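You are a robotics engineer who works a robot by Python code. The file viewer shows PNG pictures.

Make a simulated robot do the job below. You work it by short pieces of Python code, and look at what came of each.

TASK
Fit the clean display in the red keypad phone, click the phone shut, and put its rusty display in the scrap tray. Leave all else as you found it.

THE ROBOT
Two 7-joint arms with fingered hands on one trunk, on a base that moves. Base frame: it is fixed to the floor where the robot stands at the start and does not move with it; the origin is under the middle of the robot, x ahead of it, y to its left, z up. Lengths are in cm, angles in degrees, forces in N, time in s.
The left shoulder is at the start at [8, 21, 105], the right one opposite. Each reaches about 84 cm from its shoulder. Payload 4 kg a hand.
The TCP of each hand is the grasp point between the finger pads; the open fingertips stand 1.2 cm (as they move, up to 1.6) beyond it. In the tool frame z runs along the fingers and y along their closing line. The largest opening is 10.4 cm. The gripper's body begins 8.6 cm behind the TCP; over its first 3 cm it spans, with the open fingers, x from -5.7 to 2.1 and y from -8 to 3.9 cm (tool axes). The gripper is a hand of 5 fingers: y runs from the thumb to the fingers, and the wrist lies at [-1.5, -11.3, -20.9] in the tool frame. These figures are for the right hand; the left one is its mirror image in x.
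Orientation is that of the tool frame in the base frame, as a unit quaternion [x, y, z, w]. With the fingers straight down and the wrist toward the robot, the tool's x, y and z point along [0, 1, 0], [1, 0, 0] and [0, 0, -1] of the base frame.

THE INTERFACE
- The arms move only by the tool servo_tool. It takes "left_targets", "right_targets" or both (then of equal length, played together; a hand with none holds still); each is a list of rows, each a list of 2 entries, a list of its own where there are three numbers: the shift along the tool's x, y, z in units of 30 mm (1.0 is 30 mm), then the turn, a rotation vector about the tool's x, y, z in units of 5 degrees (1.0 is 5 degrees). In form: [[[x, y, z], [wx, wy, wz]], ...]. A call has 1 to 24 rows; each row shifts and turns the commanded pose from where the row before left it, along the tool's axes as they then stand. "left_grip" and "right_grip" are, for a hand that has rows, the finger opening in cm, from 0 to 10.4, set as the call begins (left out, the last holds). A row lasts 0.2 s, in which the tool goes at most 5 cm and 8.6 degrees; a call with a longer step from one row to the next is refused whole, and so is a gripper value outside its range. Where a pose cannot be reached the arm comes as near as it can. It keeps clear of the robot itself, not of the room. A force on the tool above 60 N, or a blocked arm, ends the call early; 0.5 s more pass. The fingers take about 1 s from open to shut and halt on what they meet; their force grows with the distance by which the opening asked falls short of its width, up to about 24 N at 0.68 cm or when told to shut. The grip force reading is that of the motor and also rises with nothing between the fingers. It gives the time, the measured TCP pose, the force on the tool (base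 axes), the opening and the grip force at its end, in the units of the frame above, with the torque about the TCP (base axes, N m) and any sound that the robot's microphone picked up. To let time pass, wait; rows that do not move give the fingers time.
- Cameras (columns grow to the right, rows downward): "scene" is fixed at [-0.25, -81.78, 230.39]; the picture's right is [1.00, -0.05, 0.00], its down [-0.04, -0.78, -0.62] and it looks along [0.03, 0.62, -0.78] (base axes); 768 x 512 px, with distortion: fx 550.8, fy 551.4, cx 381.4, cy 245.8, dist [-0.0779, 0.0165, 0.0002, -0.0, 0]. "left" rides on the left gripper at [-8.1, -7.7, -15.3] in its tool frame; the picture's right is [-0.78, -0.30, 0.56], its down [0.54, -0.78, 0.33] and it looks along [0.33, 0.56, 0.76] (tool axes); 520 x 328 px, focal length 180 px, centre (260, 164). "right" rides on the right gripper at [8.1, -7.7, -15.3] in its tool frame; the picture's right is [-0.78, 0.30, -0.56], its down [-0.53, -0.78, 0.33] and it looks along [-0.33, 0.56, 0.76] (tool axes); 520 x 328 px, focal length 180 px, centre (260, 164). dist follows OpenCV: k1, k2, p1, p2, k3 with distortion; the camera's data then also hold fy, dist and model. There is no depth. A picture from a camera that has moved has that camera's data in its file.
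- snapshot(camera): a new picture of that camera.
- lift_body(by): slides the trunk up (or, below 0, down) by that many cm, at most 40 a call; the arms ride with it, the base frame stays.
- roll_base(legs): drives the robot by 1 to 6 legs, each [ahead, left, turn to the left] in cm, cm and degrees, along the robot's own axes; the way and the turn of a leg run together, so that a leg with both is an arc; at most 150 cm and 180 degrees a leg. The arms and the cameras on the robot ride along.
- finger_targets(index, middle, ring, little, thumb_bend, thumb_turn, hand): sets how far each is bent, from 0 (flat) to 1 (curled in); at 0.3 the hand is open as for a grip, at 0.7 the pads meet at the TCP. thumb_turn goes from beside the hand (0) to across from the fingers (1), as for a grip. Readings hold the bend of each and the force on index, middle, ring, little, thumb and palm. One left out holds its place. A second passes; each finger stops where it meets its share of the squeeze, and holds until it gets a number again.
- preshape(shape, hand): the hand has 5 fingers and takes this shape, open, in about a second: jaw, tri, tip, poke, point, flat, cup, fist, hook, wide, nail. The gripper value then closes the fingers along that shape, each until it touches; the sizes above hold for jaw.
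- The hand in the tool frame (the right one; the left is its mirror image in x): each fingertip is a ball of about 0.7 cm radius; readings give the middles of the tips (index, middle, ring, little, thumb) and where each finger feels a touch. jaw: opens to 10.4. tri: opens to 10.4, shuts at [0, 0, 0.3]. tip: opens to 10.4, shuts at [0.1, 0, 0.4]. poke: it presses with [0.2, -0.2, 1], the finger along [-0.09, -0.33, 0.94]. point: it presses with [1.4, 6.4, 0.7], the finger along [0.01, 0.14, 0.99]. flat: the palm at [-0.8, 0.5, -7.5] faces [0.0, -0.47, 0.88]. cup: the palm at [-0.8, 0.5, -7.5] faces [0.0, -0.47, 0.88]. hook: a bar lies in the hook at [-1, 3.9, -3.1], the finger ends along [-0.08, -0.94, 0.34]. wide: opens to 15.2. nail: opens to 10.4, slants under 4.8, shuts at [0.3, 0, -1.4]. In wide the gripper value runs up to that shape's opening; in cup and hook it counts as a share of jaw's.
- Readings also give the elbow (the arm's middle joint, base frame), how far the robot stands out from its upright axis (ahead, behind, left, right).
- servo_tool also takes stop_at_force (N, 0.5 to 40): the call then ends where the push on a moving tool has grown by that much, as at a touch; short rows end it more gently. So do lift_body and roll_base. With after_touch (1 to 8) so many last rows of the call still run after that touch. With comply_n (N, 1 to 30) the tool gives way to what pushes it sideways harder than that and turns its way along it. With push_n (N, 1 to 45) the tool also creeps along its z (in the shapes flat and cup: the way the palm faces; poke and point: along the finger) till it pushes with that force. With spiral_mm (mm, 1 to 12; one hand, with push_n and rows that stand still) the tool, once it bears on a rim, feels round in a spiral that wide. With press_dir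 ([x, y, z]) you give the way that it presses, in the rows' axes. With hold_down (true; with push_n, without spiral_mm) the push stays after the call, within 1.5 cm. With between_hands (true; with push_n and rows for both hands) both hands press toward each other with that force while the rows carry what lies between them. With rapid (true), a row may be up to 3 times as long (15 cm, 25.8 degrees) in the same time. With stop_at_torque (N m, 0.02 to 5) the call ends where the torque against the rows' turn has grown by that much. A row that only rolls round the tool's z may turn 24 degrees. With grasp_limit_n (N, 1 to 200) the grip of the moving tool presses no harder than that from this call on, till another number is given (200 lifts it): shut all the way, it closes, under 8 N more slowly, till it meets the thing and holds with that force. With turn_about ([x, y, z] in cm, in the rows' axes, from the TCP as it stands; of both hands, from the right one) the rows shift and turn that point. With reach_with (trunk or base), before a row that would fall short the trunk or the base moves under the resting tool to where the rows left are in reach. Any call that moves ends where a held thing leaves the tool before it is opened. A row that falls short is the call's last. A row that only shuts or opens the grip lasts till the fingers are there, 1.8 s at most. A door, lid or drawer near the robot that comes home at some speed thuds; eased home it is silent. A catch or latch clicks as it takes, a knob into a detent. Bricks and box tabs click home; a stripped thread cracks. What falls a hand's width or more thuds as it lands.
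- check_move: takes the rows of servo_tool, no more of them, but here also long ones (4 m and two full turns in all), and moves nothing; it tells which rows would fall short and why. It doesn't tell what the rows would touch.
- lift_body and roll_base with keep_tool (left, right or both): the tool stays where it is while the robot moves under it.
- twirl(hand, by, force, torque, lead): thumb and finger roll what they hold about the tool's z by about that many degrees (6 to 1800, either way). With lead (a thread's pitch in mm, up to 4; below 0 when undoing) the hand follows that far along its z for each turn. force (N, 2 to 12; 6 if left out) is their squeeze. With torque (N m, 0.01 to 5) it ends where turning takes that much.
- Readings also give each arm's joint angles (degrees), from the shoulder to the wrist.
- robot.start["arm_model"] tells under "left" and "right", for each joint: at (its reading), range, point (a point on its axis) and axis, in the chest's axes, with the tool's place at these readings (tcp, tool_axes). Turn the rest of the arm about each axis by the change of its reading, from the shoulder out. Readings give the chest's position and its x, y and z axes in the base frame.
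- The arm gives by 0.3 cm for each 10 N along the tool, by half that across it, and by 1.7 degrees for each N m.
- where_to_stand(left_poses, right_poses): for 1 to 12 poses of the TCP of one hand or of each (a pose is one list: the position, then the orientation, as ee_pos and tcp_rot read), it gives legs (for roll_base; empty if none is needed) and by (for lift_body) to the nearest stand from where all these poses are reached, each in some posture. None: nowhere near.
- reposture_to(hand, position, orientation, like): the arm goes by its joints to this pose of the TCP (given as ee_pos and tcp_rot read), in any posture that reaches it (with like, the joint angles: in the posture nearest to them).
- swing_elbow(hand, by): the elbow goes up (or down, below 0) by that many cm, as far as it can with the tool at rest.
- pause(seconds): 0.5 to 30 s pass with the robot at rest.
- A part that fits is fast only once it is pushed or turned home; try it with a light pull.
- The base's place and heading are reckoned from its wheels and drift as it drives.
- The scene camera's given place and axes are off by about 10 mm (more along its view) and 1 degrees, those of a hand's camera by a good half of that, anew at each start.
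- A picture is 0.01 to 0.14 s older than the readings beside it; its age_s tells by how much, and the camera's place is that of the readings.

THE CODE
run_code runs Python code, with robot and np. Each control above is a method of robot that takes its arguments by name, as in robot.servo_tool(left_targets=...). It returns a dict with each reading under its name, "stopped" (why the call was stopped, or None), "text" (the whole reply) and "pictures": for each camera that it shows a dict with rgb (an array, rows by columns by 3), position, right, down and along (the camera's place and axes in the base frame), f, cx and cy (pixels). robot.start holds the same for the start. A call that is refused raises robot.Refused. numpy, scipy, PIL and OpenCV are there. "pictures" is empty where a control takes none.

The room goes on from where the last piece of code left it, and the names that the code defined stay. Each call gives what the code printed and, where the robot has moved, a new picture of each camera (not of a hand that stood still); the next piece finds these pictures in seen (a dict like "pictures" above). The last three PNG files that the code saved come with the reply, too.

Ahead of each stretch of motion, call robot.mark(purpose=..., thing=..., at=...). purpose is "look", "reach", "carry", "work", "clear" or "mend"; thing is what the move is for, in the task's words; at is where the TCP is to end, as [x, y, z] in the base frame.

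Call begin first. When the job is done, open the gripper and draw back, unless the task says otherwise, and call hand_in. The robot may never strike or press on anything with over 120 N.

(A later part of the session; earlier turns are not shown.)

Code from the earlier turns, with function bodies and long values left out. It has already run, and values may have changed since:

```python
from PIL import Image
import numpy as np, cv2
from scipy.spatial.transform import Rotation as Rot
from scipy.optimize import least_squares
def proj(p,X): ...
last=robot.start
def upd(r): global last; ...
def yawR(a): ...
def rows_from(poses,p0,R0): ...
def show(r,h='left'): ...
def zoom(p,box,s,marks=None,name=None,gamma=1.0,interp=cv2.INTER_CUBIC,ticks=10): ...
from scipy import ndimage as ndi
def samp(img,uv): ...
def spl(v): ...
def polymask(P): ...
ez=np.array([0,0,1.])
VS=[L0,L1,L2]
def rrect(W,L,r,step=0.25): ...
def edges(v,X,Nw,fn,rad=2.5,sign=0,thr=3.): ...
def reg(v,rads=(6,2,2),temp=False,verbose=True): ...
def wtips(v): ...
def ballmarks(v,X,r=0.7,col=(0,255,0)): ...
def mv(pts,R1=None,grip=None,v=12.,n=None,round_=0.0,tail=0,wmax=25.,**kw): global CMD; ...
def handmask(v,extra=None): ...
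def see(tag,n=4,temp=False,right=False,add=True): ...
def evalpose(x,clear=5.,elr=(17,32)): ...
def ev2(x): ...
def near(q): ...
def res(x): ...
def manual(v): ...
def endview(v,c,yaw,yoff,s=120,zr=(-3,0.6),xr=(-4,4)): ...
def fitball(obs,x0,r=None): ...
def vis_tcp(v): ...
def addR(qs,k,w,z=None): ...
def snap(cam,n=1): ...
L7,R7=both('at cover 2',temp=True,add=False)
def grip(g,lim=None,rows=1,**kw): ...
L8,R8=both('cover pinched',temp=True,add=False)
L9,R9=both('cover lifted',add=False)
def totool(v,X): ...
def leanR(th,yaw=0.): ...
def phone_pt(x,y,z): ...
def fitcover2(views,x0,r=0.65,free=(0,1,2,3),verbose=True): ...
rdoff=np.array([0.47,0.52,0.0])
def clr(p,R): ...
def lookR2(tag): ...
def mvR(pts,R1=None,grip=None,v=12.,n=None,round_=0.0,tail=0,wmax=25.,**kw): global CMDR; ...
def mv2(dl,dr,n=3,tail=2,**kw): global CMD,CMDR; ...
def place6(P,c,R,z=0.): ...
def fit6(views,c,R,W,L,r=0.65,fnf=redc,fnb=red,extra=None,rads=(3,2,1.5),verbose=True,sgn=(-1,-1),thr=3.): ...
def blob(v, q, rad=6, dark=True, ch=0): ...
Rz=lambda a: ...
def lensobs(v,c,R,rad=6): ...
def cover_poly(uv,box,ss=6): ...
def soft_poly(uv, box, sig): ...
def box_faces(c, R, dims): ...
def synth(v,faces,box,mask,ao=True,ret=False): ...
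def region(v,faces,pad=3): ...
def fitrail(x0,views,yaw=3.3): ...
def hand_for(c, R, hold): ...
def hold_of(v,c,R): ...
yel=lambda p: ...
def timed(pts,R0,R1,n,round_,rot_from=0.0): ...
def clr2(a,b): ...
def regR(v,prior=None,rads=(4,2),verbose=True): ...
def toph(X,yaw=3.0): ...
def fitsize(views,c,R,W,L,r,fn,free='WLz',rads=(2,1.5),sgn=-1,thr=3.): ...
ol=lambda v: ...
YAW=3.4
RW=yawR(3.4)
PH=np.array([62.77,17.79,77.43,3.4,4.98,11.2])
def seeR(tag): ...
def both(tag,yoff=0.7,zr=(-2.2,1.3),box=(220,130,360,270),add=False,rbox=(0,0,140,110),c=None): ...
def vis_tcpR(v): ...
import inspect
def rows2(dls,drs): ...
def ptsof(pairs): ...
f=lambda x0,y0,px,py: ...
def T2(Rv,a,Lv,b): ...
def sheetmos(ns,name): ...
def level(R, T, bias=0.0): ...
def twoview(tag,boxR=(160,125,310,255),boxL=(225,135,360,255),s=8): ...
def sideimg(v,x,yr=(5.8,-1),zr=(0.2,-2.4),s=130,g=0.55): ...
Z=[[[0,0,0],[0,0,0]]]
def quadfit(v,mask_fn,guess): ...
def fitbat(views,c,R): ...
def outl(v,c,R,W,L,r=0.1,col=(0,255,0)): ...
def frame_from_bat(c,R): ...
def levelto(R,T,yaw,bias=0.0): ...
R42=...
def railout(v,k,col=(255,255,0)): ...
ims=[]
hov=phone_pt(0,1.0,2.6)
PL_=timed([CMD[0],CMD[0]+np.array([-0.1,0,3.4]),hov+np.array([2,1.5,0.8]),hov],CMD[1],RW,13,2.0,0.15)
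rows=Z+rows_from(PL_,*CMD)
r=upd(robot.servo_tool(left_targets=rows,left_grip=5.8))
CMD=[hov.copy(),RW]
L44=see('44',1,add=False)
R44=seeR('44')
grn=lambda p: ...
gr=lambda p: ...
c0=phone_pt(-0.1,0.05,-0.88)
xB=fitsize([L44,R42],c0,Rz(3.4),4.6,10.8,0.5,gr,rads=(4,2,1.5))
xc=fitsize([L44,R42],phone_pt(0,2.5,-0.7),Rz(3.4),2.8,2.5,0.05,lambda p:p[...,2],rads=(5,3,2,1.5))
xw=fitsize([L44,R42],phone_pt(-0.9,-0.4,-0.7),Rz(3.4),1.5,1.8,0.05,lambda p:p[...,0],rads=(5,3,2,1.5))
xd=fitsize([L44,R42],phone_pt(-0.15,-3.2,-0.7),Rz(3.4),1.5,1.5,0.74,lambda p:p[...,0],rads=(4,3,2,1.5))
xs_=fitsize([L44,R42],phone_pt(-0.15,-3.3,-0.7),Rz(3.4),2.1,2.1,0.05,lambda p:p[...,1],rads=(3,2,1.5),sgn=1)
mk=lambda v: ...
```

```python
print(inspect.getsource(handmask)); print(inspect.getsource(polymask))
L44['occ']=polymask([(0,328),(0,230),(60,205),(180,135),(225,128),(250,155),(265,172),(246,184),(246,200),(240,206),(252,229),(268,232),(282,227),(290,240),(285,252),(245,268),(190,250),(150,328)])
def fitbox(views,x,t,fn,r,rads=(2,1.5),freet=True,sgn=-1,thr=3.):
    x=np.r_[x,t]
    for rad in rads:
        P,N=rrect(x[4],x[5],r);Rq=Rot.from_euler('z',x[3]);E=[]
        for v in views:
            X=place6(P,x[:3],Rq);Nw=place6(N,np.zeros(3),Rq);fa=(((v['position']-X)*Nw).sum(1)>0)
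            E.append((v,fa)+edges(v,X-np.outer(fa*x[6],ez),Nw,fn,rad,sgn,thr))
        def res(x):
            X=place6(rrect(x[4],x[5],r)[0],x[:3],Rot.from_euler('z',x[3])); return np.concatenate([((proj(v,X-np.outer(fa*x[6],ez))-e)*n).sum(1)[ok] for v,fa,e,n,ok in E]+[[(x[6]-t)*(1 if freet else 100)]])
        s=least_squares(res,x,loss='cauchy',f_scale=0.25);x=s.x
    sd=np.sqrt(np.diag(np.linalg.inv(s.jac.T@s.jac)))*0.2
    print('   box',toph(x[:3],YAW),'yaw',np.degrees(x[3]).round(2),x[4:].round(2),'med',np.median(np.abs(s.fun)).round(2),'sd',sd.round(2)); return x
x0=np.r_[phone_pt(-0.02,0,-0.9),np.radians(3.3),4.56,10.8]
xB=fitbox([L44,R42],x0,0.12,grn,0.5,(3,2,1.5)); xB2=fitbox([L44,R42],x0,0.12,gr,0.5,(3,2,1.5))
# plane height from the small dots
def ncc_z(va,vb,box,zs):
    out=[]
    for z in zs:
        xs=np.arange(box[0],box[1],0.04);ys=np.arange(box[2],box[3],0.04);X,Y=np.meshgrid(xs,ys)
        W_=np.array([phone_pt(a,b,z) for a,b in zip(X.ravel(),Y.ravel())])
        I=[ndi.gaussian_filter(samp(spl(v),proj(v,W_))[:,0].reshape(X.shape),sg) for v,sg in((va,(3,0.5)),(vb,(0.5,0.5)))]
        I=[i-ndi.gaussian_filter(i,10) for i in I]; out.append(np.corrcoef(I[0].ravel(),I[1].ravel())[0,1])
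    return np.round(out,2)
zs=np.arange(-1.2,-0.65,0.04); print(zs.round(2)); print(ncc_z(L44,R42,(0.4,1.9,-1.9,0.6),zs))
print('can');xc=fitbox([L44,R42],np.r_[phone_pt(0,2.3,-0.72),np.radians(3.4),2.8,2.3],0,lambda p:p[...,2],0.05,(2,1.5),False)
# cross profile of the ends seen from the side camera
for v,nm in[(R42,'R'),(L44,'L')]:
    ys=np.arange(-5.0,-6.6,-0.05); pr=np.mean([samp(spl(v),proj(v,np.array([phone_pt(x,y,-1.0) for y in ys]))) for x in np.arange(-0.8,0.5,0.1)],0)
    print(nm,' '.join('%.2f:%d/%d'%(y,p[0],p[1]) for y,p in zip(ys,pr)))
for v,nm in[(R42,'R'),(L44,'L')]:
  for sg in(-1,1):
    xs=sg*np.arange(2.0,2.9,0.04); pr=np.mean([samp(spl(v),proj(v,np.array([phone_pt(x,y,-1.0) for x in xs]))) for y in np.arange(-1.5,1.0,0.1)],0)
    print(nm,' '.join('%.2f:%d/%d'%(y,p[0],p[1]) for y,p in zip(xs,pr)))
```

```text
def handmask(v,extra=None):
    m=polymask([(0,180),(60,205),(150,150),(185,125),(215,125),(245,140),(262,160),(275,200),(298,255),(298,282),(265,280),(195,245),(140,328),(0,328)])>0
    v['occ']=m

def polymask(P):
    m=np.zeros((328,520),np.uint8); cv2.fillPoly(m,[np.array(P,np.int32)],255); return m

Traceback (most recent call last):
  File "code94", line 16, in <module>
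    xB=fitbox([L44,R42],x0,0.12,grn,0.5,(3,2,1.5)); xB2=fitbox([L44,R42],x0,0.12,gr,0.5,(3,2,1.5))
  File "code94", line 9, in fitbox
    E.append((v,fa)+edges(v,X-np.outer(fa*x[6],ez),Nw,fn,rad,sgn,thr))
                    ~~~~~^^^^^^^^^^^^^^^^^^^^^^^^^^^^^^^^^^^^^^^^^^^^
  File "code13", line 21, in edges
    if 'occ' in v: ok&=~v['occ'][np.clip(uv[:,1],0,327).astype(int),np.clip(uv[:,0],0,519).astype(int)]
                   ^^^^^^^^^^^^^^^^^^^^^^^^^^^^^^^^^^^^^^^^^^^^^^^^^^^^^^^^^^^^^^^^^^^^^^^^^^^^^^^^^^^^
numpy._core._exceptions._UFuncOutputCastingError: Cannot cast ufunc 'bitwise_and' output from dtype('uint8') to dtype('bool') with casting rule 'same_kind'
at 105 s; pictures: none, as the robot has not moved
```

```python
L44['occ']=L44['occ']>0
xB=fitbox([L44,R42],x0,0.12,grn,0.5,(3,2,1.5)); xB2=fitbox([L44,R42],x0,0.12,gr,0.5,(3,2,1.5))
def ph(x,y,z): 
    a=np.radians(YAW); x,y,z=np.broadcast_arrays(x,y,z); return np.stack([PH[0]+x*np.cos(a)-y*np.sin(a),PH[1]+x*np.sin(a)+y*np.cos(a),PH[2]+z],-1)
def ncc_z(va,vb,box,zs):
    out=[]
    for z in zs:
        xs=np.arange(box[0],box[1],0.04);ys=np.arange(box[2],box[3],0.04);X,Y=np.meshgrid(xs,ys)
        W_=ph(X.ravel(),Y.ravel(),z)
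        I=[ndi.gaussian_filter(samp(spl(v),proj(v,W_))[:,0].reshape(X.shape),sg) for v,sg in((va,(3,0.5)),(vb,(0.5,0.5)))]
        I=[i-ndi.gaussian_filter(i,10) for i in I]; out.append(np.corrcoef(I[0].ravel(),I[1].ravel())[0,1])
    return np.round(out,2)
zs=np.arange(-1.2,-0.65,0.04); print(zs.round(2)); print(ncc_z(L44,R42,(0.4,1.9,-1.9,0.6),zs))
print('can');xc=fitbox([L44,R42],np.r_[phone_pt(0,2.3,-0.72),np.radians(3.4),2.8,2.3],0,lambda p:p[...,2],0.05,(2,1.5),False)
for v,nm in[(R42,'R'),(L44,'L')]:
    ys=np.arange(-5.0,-6.6,-0.06); pr=np.mean([samp(spl(v),proj(v,ph(x,ys,-1.0))) for x in np.arange(-0.8,0.5,0.1)],0)
    print(nm,' '.join('%.2f:%d/%d'%(y,p[0],p[1]) for y,p in zip(ys,pr)))
for v,nm in[(R42,'R'),(L44,'L')]:
  for sg in(-1,1):
    xs=sg*np.arange(2.0,2.9,0.05); pr=np.mean([samp(spl(v),proj(v,ph(xs,y,-1.0))) for y in np.arange(-1.5,1.0,0.1)],0)
    print(nm,' '.join('%.2f:%d/%d'%(y,p[0],p[1]) for y,p in zip(xs,pr)))
```

```text
box [-0.04 -0.11 -0.83] yaw 3.3 [ 4.45 10.63  0.17] med 0.1 sd [0.   0.01 0.01 0.   0.01 0.02 0.01]
   box [-0.06 -0.14 -0.8 ] yaw 3.33 [ 4.4  10.55  0.21] med 0.1 sd [0.   0.01 0.01 0.   0.01 0.02 0.01]
[-1.2  -1.16 -1.12 -1.08 -1.04 -1.   -0.96 -0.92 -0.88 -0.84 -0.8  -0.76
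 -0.72 -0.68]
[0.03 0.06 0.11 0.17 0.25 0.36 0.5  0.62 0.71 0.72 0.67 0.58 0.48 0.37]
can
   box [ 0.01  2.17 -0.67] yaw 3.61 [2.8  2.24 0.  ] med 0.09 sd [0.01 0.02 0.01 0.   0.01 0.03 0.  ]
R -5.00:43/109 -5.06:45/107 -5.12:47/104 -5.18:49/97 -5.24:49/88 -5.30:49/75 -5.36:51/63 -5.42:55/52 -5.48:63/44 -5.54:74/40 -5.60:85/39 -5.66:93/38 -5.72:97/36 -5.78:94/32 -5.84:86/25 -5.90:75/17 -5.96:64/10 -6.02:53/5 -6.08:45/3 -6.14:40/2 -6.20:36/2 -6.26:33/4 -6.32:31/7 -6.38:30/10 -6.44:30/16 -6.50:31/23 -6.56:34/31
L -5.00:44/97 -5.06:45/98 -5.12:45/98 -5.18:47/97 -5.24:50/95 -5.30:58/91 -5.36:69/85 -5.42:80/75 -5.48:88/63 -5.54:91/55 -5.60:87/50 -5.66:77/48 -5.72:66/50 -5.78:56/52 -5.84:50/55 -5.90:47/57 -5.96:47/58 -6.02:46/57 -6.08:44/55 -6.14:42/52 -6.20:41/50 -6.26:39/48 -6.32:38/47 -6.38:39/47 -6.44:41/49 -6.50:43/51 -6.56:45/54
R -2.00:49/117 -2.05:48/116 -2.10:48/113 -2.15:51/107 -2.20:61/97 -2.25:76/80 -2.30:93/60 -2.35:105/46 -2.40:110/41 -2.45:109/42 -2.50:114/54 -2.55:120/70 -2.60:104/67 -2.65:65/42 -2.70:33/22 -2.75:22/19 -2.80:21/20 -2.85:24/23
R 2.00:52/116 2.05:52/116 2.10:54/116 2.15:59/114 2.20:67/112 2.25:77/110 2.30:87/107 2.35:96/102 2.40:103/99 2.45:107/97 2.50:110/97 2.55:111/98 2.60:110/100 2.65:109/101 2.70:108/102 2.75:107/103 2.80:108/104 2.85:108/105
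L -2.00:25/67 -2.05:27/66 -2.10:30/65 -2.15:37/63 -2.20:45/60 -2.25:54/54 -2.30:60/46 -2.35:64/37 -2.40:65/29 -2.45:65/25 -2.50:62/23 -2.55:57/23 -2.60:48/22 -2.65:37/19 -2.70:27/17 -2.75:20/16 -2.80:17/17 -2.85:16/19
L 2.00:42/83 2.05:43/83 2.10:46/82 2.15:50/80 2.20:55/78 2.25:61/76 2.30:65/73 2.35:70/70 2.40:74/70 2.45:80/72 2.50:85/76 2.55:88/80 2.60:89/83 2.65:89/84 2.70:88/84 2.75:87/85 2.80:87/86 2.85:87/86
at 105 s; pictures: none, as the robot has not moved
```

```python
BOARD0=(ph(-0.03,-0.1,-0.85),Rz(3.3))
NAILMID=np.array([-0.08,0.0,-1.4])
RB_=yawR(3.3)
pBd=ph(-0.02,0.0,-0.3+0.35)-RB_.apply(NAILMID)
robot.mark(purpose='reach', thing='green board of the red phone', at=list(map(float,np.round(pBd+rdoff+np.array([0,0,-0.35]),1))))
r=upd(robot.preshape(shape='nail',hand='left'))
r=mv([pBd],RB_,grip=4.1,n=8)
print(r['left_fingertips'],r.get('left_touch'))
L45=see('45',1,add=False); R45=seeR('45')
def nailview(Lv,Rv,name='b.png',xr=(-4.6,4.6),zr=(-1.8,1.2),s=160,c=None,yaw=None):
    c=PH[:3] if c is None else c; yaw=YAW if yaw is None else yaw
    w=Rz(yaw).inv().apply(wtips(Lv)[[0,4]]-c); print('   balls',w.round(2).tolist())
    im=endview(Rv,c,yaw,float(w[:,1].mean()),s,zr,xr)
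    for b in w: cv2.circle(im,(int((b[0]-xr[0])*s),int((zr[1]-b[2])*s)),int(0.7*s),(0,255,0),1)
    Image.fromarray(im).save(name); return w
nailview(L45,R45); zoom(L45,(215,135,345,260),9,None,'a.png',0.55); zoom(R45,(0,0,150,120),8,None,'c.png',0.6);
```

```text
t 107.9 stop None | pos [63.27 18.44 76.07] rot [0.08 0.08 3.49] F [0.2, -0.3, -0.6] T [0.02, 0.0, -0.01] gap 4.17 gf 0.1 ff [0.0, 0.0, 0.1, 0.0, 0.1, 0.0]
   > left joints allow a turn about the tool's z of: [140.0, -130.0]
   cmd [62.75 17.87 76.08] read-cmd [ 0.52  0.57 -0.01] tips [-0.05, 2.84, -1.35] [-0.08, -2.78, -1.53]
[[-0.05, 2.84, -1.35], [0.86, -0.44, -4.73], [2.49, -0.65, -5.55], [3.65, -0.83, -6.17], [-0.08, -2.78, -1.53]] None
45 n 69 med 0.41 C [56.01  9.69 91.23] sd [0.004 0.004 0.008]
   vis tcp [62.8  17.87 76.09] vis-cmd [0.06 0.   0.01] rot [0.11 0.11 3.5 ]
   side cam 50 [58.84 -6.13 86.12] 0.35
   balls [[2.88, 0.03, 0.0], [-2.74, -0.01, 0.19]]
at 108 s; pictures: scene, left, b.png, a.png, c.png
```

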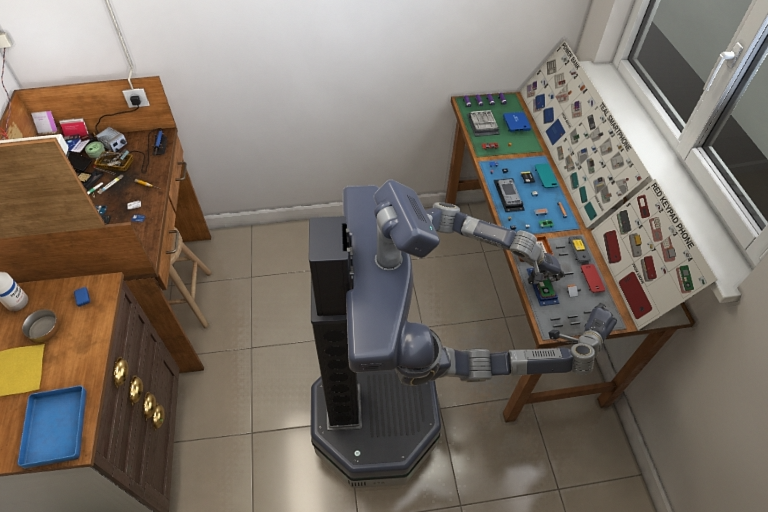

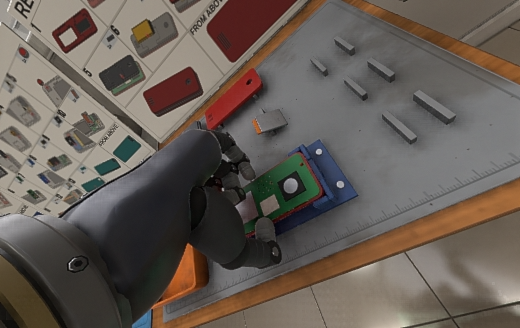

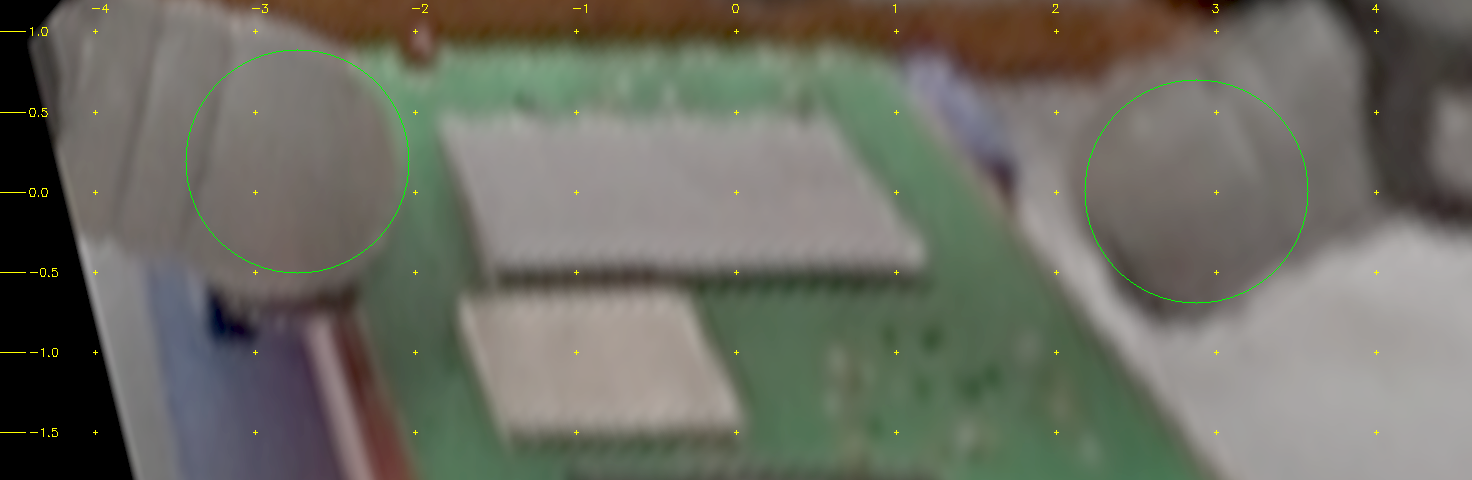

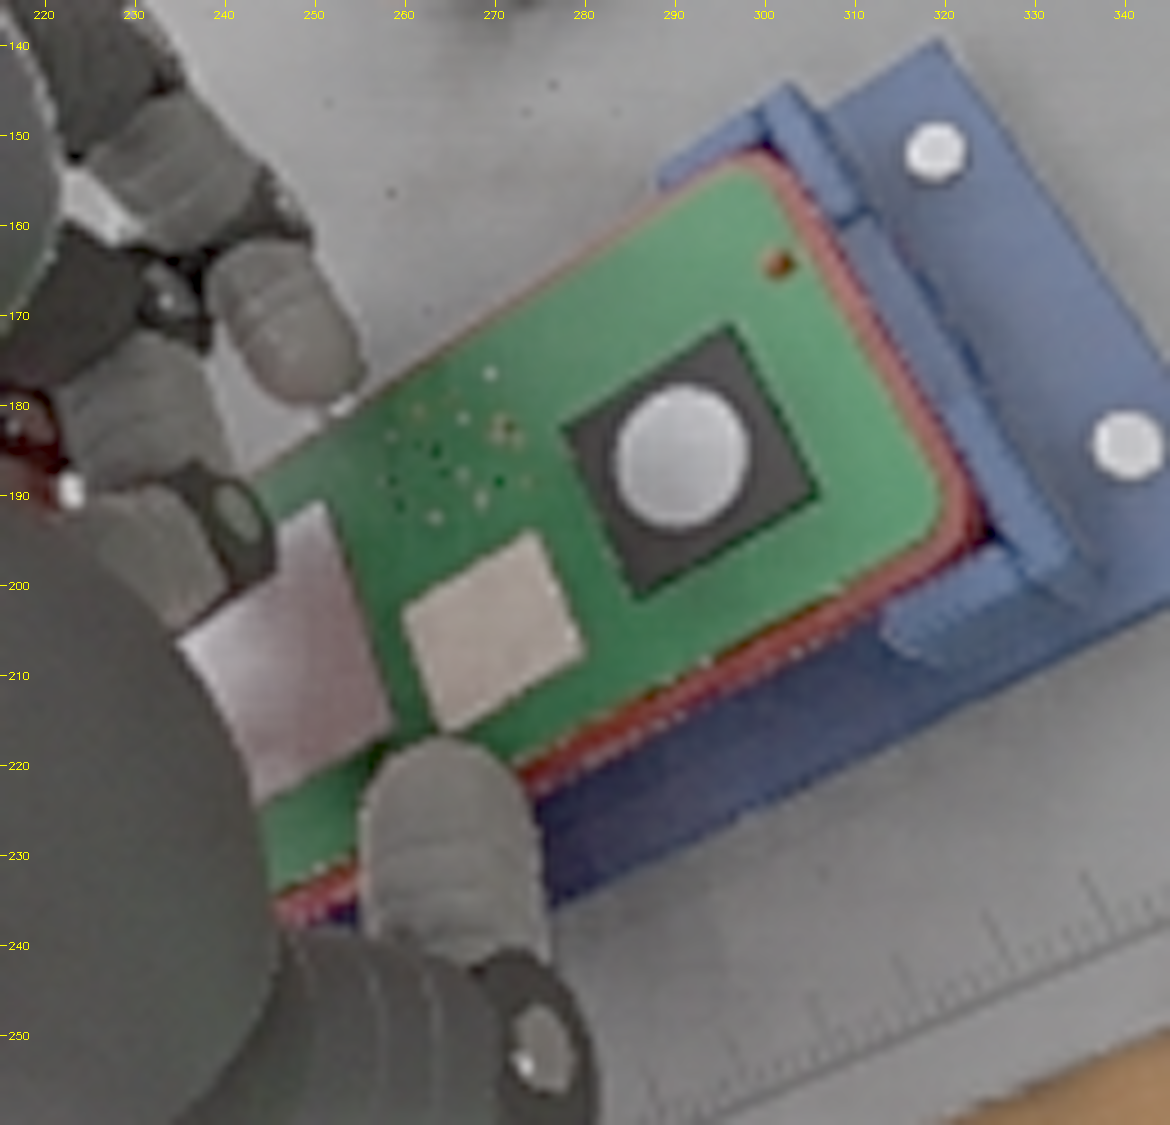

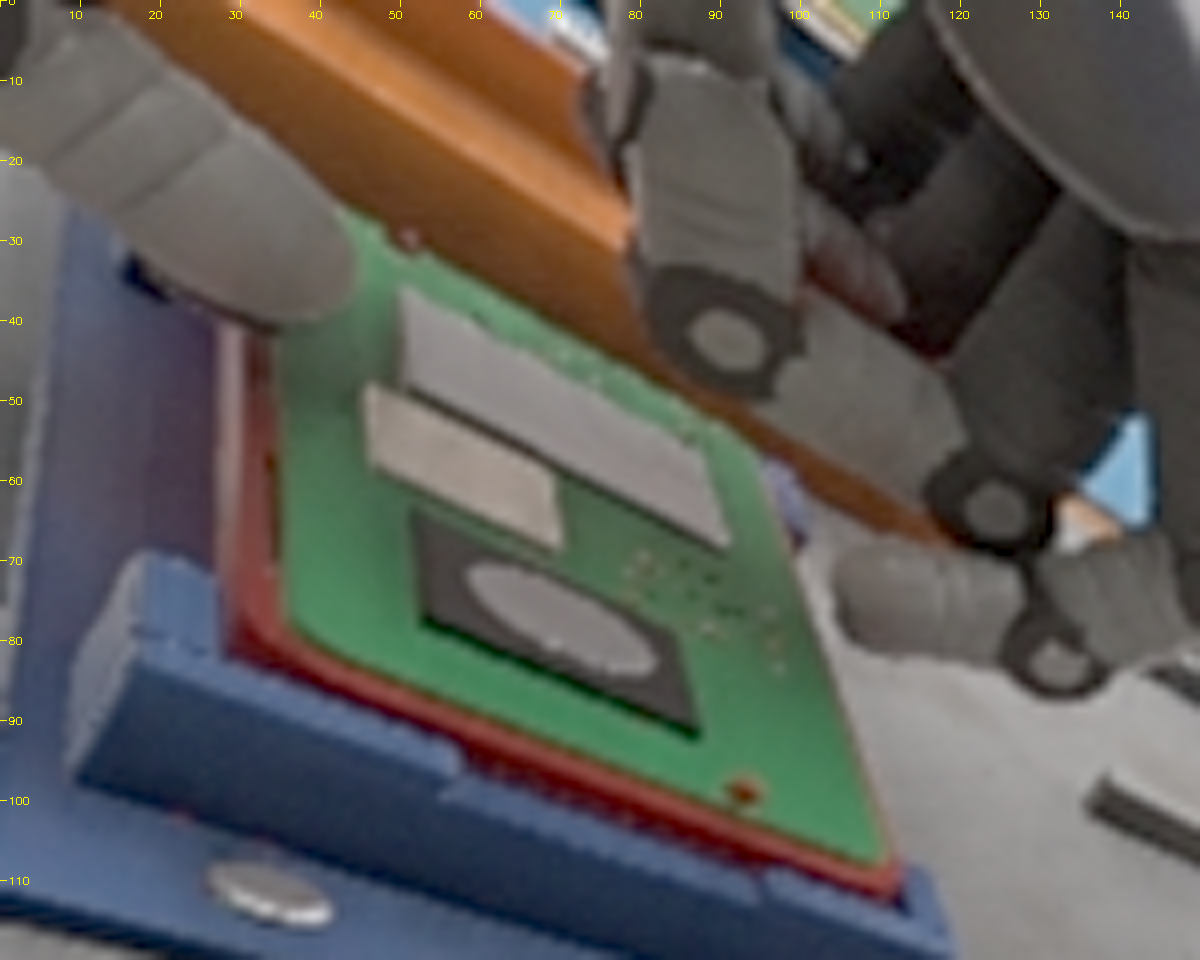

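```python
Rn=Rot.from_rotvec(np.radians(-1.1)*np.array([-np.sin(np.radians(3.3)),np.cos(np.radians(3.3)),0]))*CMD[1]
mid=CMD[0]+CMD[1].apply(NAILMID)+np.array([-0.04,0,-0.55])
r=mv([mid-Rn.apply(NAILMID)],Rn,n=4,stop_at_force=2.5)
print(r['left_fingertips'][::4],r.get('left_touch'),r['left_finger forces'])
L46=see('46',1,add=False); R46=seeR('46')
nailview(L46,R46); zoom(L46,(225,150,305,250),11,None,'a.png',0.55);
```

```text
t 109.4 stop stopped in row 4 (left hand): the force on the tool changed by as much as was asked; the commanded pose now lies on the row's line, as far along as the tool got | pos [63.19 18.29 75.6 ] rot [ 0.   -0.97  3.56] F [0.1, -0.1, 0.5] T [-0.01, 0.05, -0.01] gap 4.18 gf 0.0 ff [0.8, 0.0, 0.1, 0.0, 0.3, 0.1]
   > left joints allow a turn about the tool's z of: [140.0, -140.0]
   > stopped in row 4 (left hand): the force on the tool changed by as much as was asked; the commanded pose now lies on the row's line, as far along as the tool got
   cmd [62.73 17.87 75.53] read-cmd [0.46 0.42 0.07] tips [-0.05, 2.84, -1.35] [-0.08, -2.78, -1.53]
[[-0.05, 2.84, -1.35], [-0.08, -2.78, -1.53]] [[0.23, 2.5, -0.78], None, None, None, None] [0.8, 0.0, 0.1, 0.0, 0.3, 0.1]
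46 n 70 med 0.45 C [55.7   9.69 90.68] sd [0.004 0.004 0.008]
   vis tcp [62.79 17.82 75.64] vis-cmd [ 0.05 -0.05  0.11] rot [-0.09 -1.03  3.52]
   side cam 50 [58.84 -6.13 86.12] 0.36
   balls [[2.83, -0.01, -0.38], [-2.79, -0.05, -0.31]]
at 109 s; pictures: scene, left, b.png, a.png
```

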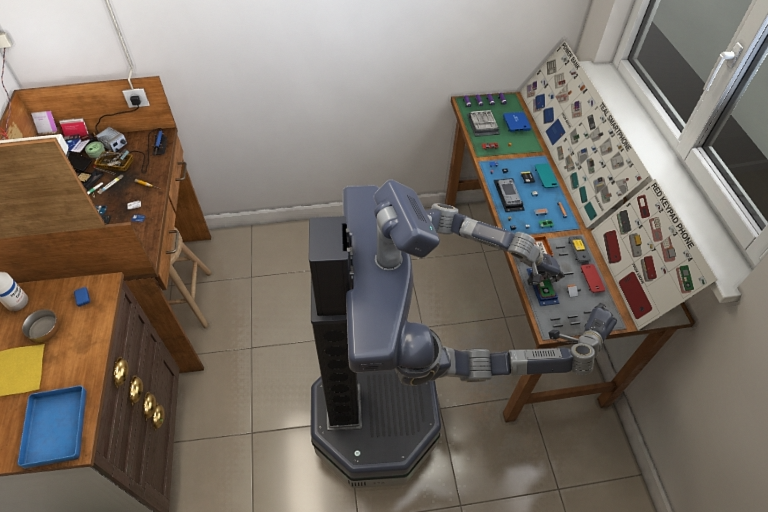

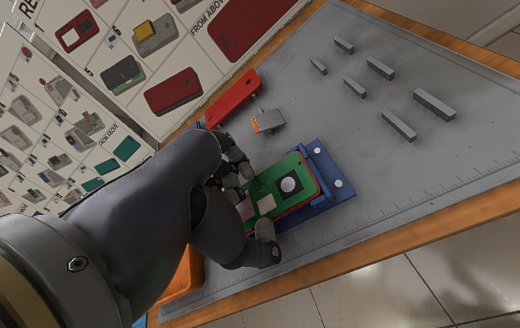

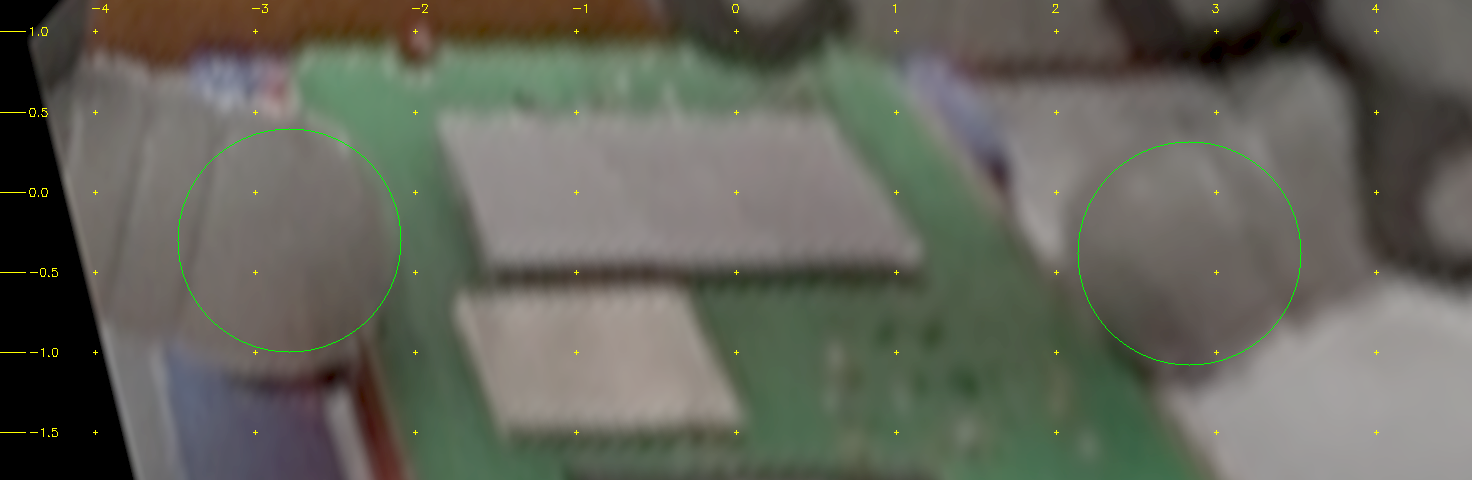

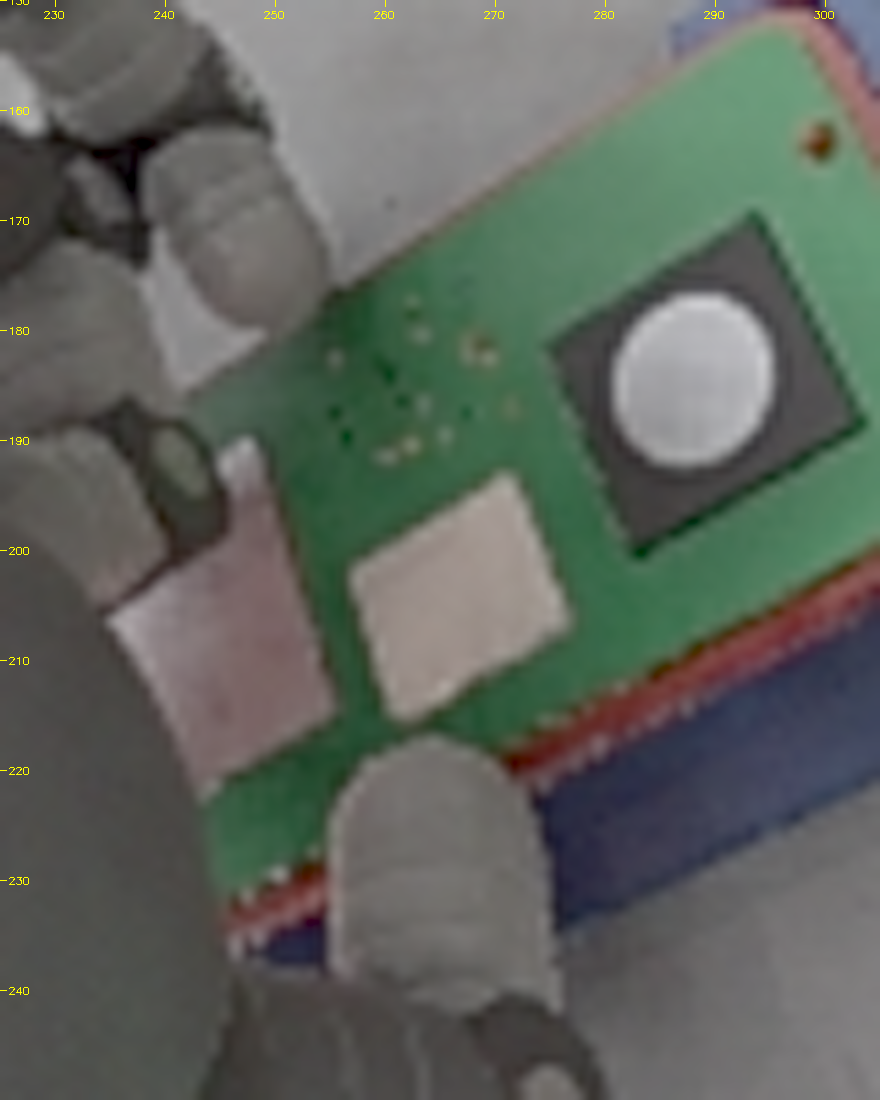

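```python
robot.mark(purpose='work', thing='green board (get the nails under it)', at=list(map(float,last['left_ee_pos'])))
r1=upd(robot.servo_tool(left_targets=Z*2,push_n=3))
r=upd(robot.servo_tool(left_targets=Z*2,left_grip=0,grasp_limit_n=5,push_n=3))
for q in (r1,r): show(q); print(q['left_fingertips'][::4],q.get('left_touch'),[l for l in q['text'].split('\n') if 'heard' in l or 'mean' in l])
L47=see('47',1,add=False); R47=seeR('47')
nailview(L47,R47); zoom(L47,(225,140,340,250),9,None,'a.png',0.55); zoom(R47,(0,0,150,120),8,None,'c.png',0.6);
```

```text
t 110.3 stop None | pos [63.4  18.37 75.59] rot [ 0.08 -1.22  3.49] F [1.8, 0.4, 3.8] T [0.04, -0.04, -0.01] gap 4.09 gf 0.0 ff [4.4, 0.0, 0.0, 0.0, 0.3, 0.1]
   > left joints allow a turn about the tool's z of: [140.0, -140.0]
[[-0.12, 2.69, -1.47], [-0.08, -2.78, -1.53]] [[-0.15, 2.35, -0.73], None, None, None, [0.31, -2.45, -0.75]] ['left_mean force: [0.9, -0.41, 2.71]', 'right_mean force: [0.0, 0.31, 0.26]']
t 111.2 stop None | pos [63.38 18.4  75.57] rot [ 0.08 -1.05  3.49] F [1.8, -1.4, 2.3] T [0.01, 0.02, -0.01] gap 4.12 gf 4.8 ff [6.1, 0.1, 0.0, 0.0, 5.3, 0.0]
   > left joints allow a turn about the tool's z of: [140.0, -140.0]
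[[-0.18, 2.81, -1.38], [-0.08, -2.78, -1.53]] [[0.19, 2.28, -0.83], None, None, None, [0.25, -2.27, -0.79]] ['left_mean force: [0.76, -0.25, 3.29]', 'right_mean force: [0.15, -0.03, -0.16]']
47 n 69 med 0.5 C [55.71  9.74 90.65] sd [0.004 0.005 0.008]
   vis tcp [62.83 17.88 75.64] vis-cmd [0.09 0.01 0.11] rot [-0.07 -1.11  3.48]
   side cam 50 [58.84 -6.14 86.12] 0.4
   balls [[2.84, -0.08, -0.36], [-2.75, 0.01, -0.32]]
at 111 s; pictures: scene, b.png, a.png, c.png
```

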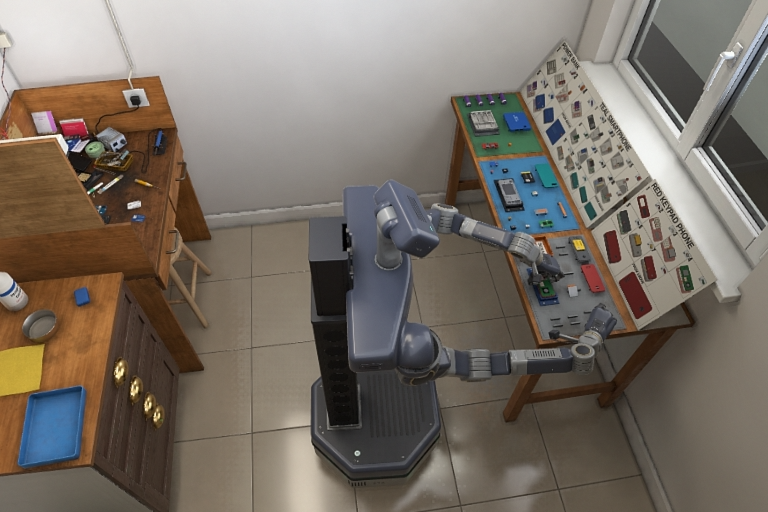

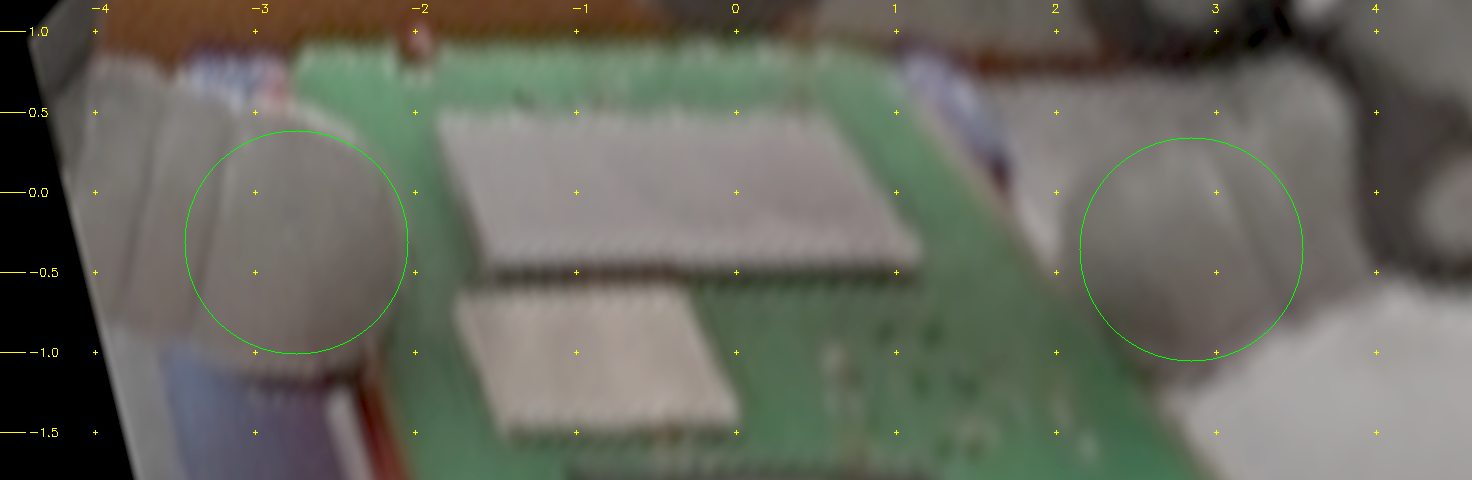

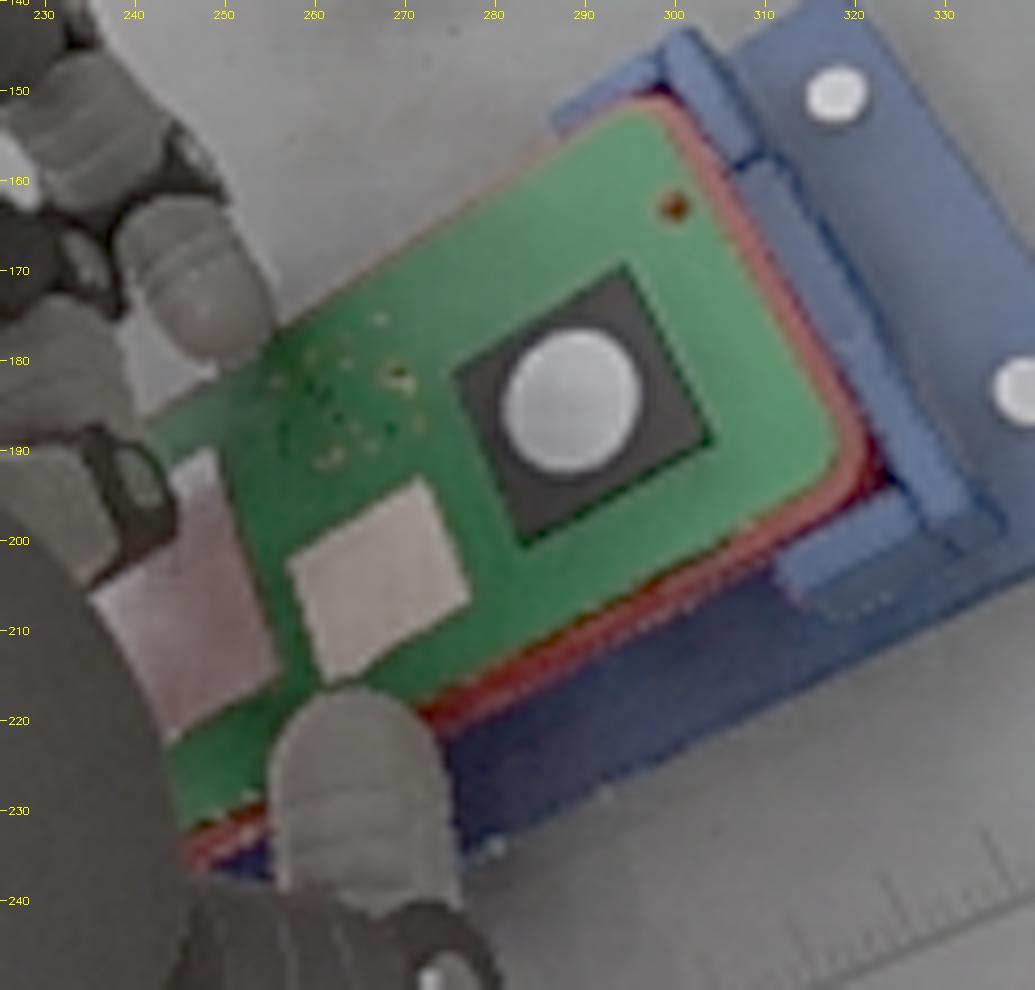

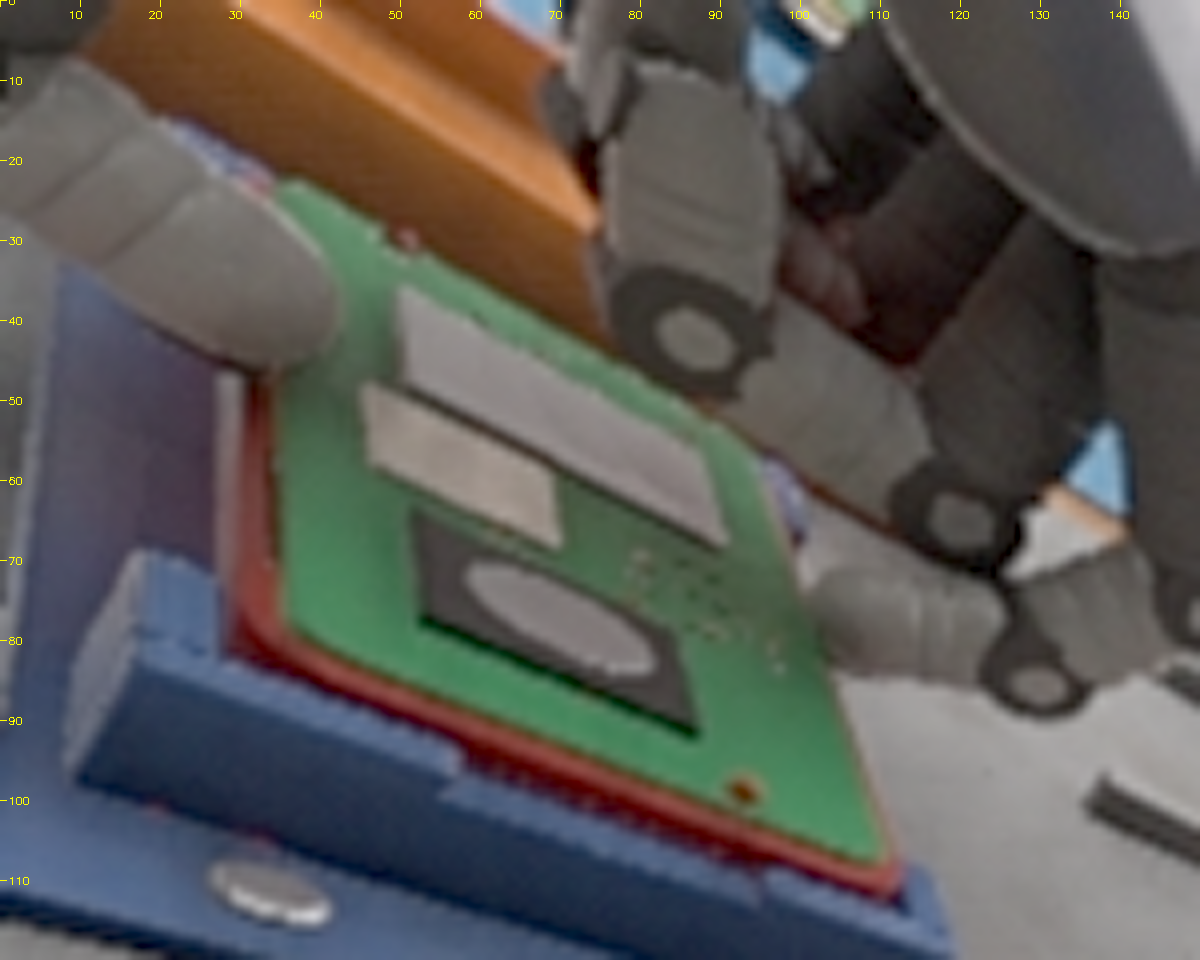

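```python
robot.mark(purpose='carry', thing='green board', at=list(map(float,np.round(np.array(last['left_ee_pos'])+[0,0,1.2],1))))
CMD[0]=np.array([62.74,17.86,75.45])
r=mv([CMD[0]+np.array([0,0,1.4])],n=4)
print(r['left_fingertips'][::4],r.get('left_touch'),[l for l in r['text'].split('\n') if 'heard' in l])
L48=see('48',1,add=False); R48=seeR('48')
nailview(L48,R48,zr=(-1.8,2.2)); zoom(L48,(225,140,340,250),9,None,'a.png',0.55); zoom(R48,(0,0,150,120),8,None,'c.png',0.6);
```

```text
t 112.4 stop None | pos [63.27 18.49 77.06] rot [ 0.   -1.13  3.56] F [-0.2, 0.0, -0.5] T [0.03, 0.02, 0.02] gap 4.1 gf 5.2 ff [4.0, 0.0, 0.1, 0.0, 3.8, 0.0]
   > left joints allow a turn about the tool's z of: [140.0, -140.0]
   cmd [62.74 17.86 76.85] read-cmd [0.53 0.63 0.21] tips [-0.17, 2.68, -1.46] [-0.08, -2.78, -1.53]
[[-0.17, 2.68, -1.46], [-0.08, -2.78, -1.53]] [[0.26, 2.26, -0.79], None, None, None, [0.22, -2.3, -0.73]] []
48 n 72 med 0.4 C [55.66  9.76 91.95] sd [0.004 0.005 0.008]
   vis tcp [62.76 17.91 76.93] vis-cmd [0.02 0.05 0.08] rot [-0.06 -1.05  3.51]
   side cam 50 [58.83 -6.13 86.13] 0.38
   balls [[2.65, -0.04, 1.01], [-2.81, 0.04, 0.98]]
at 112 s; pictures: scene, left, b.png, a.png, c.png
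```

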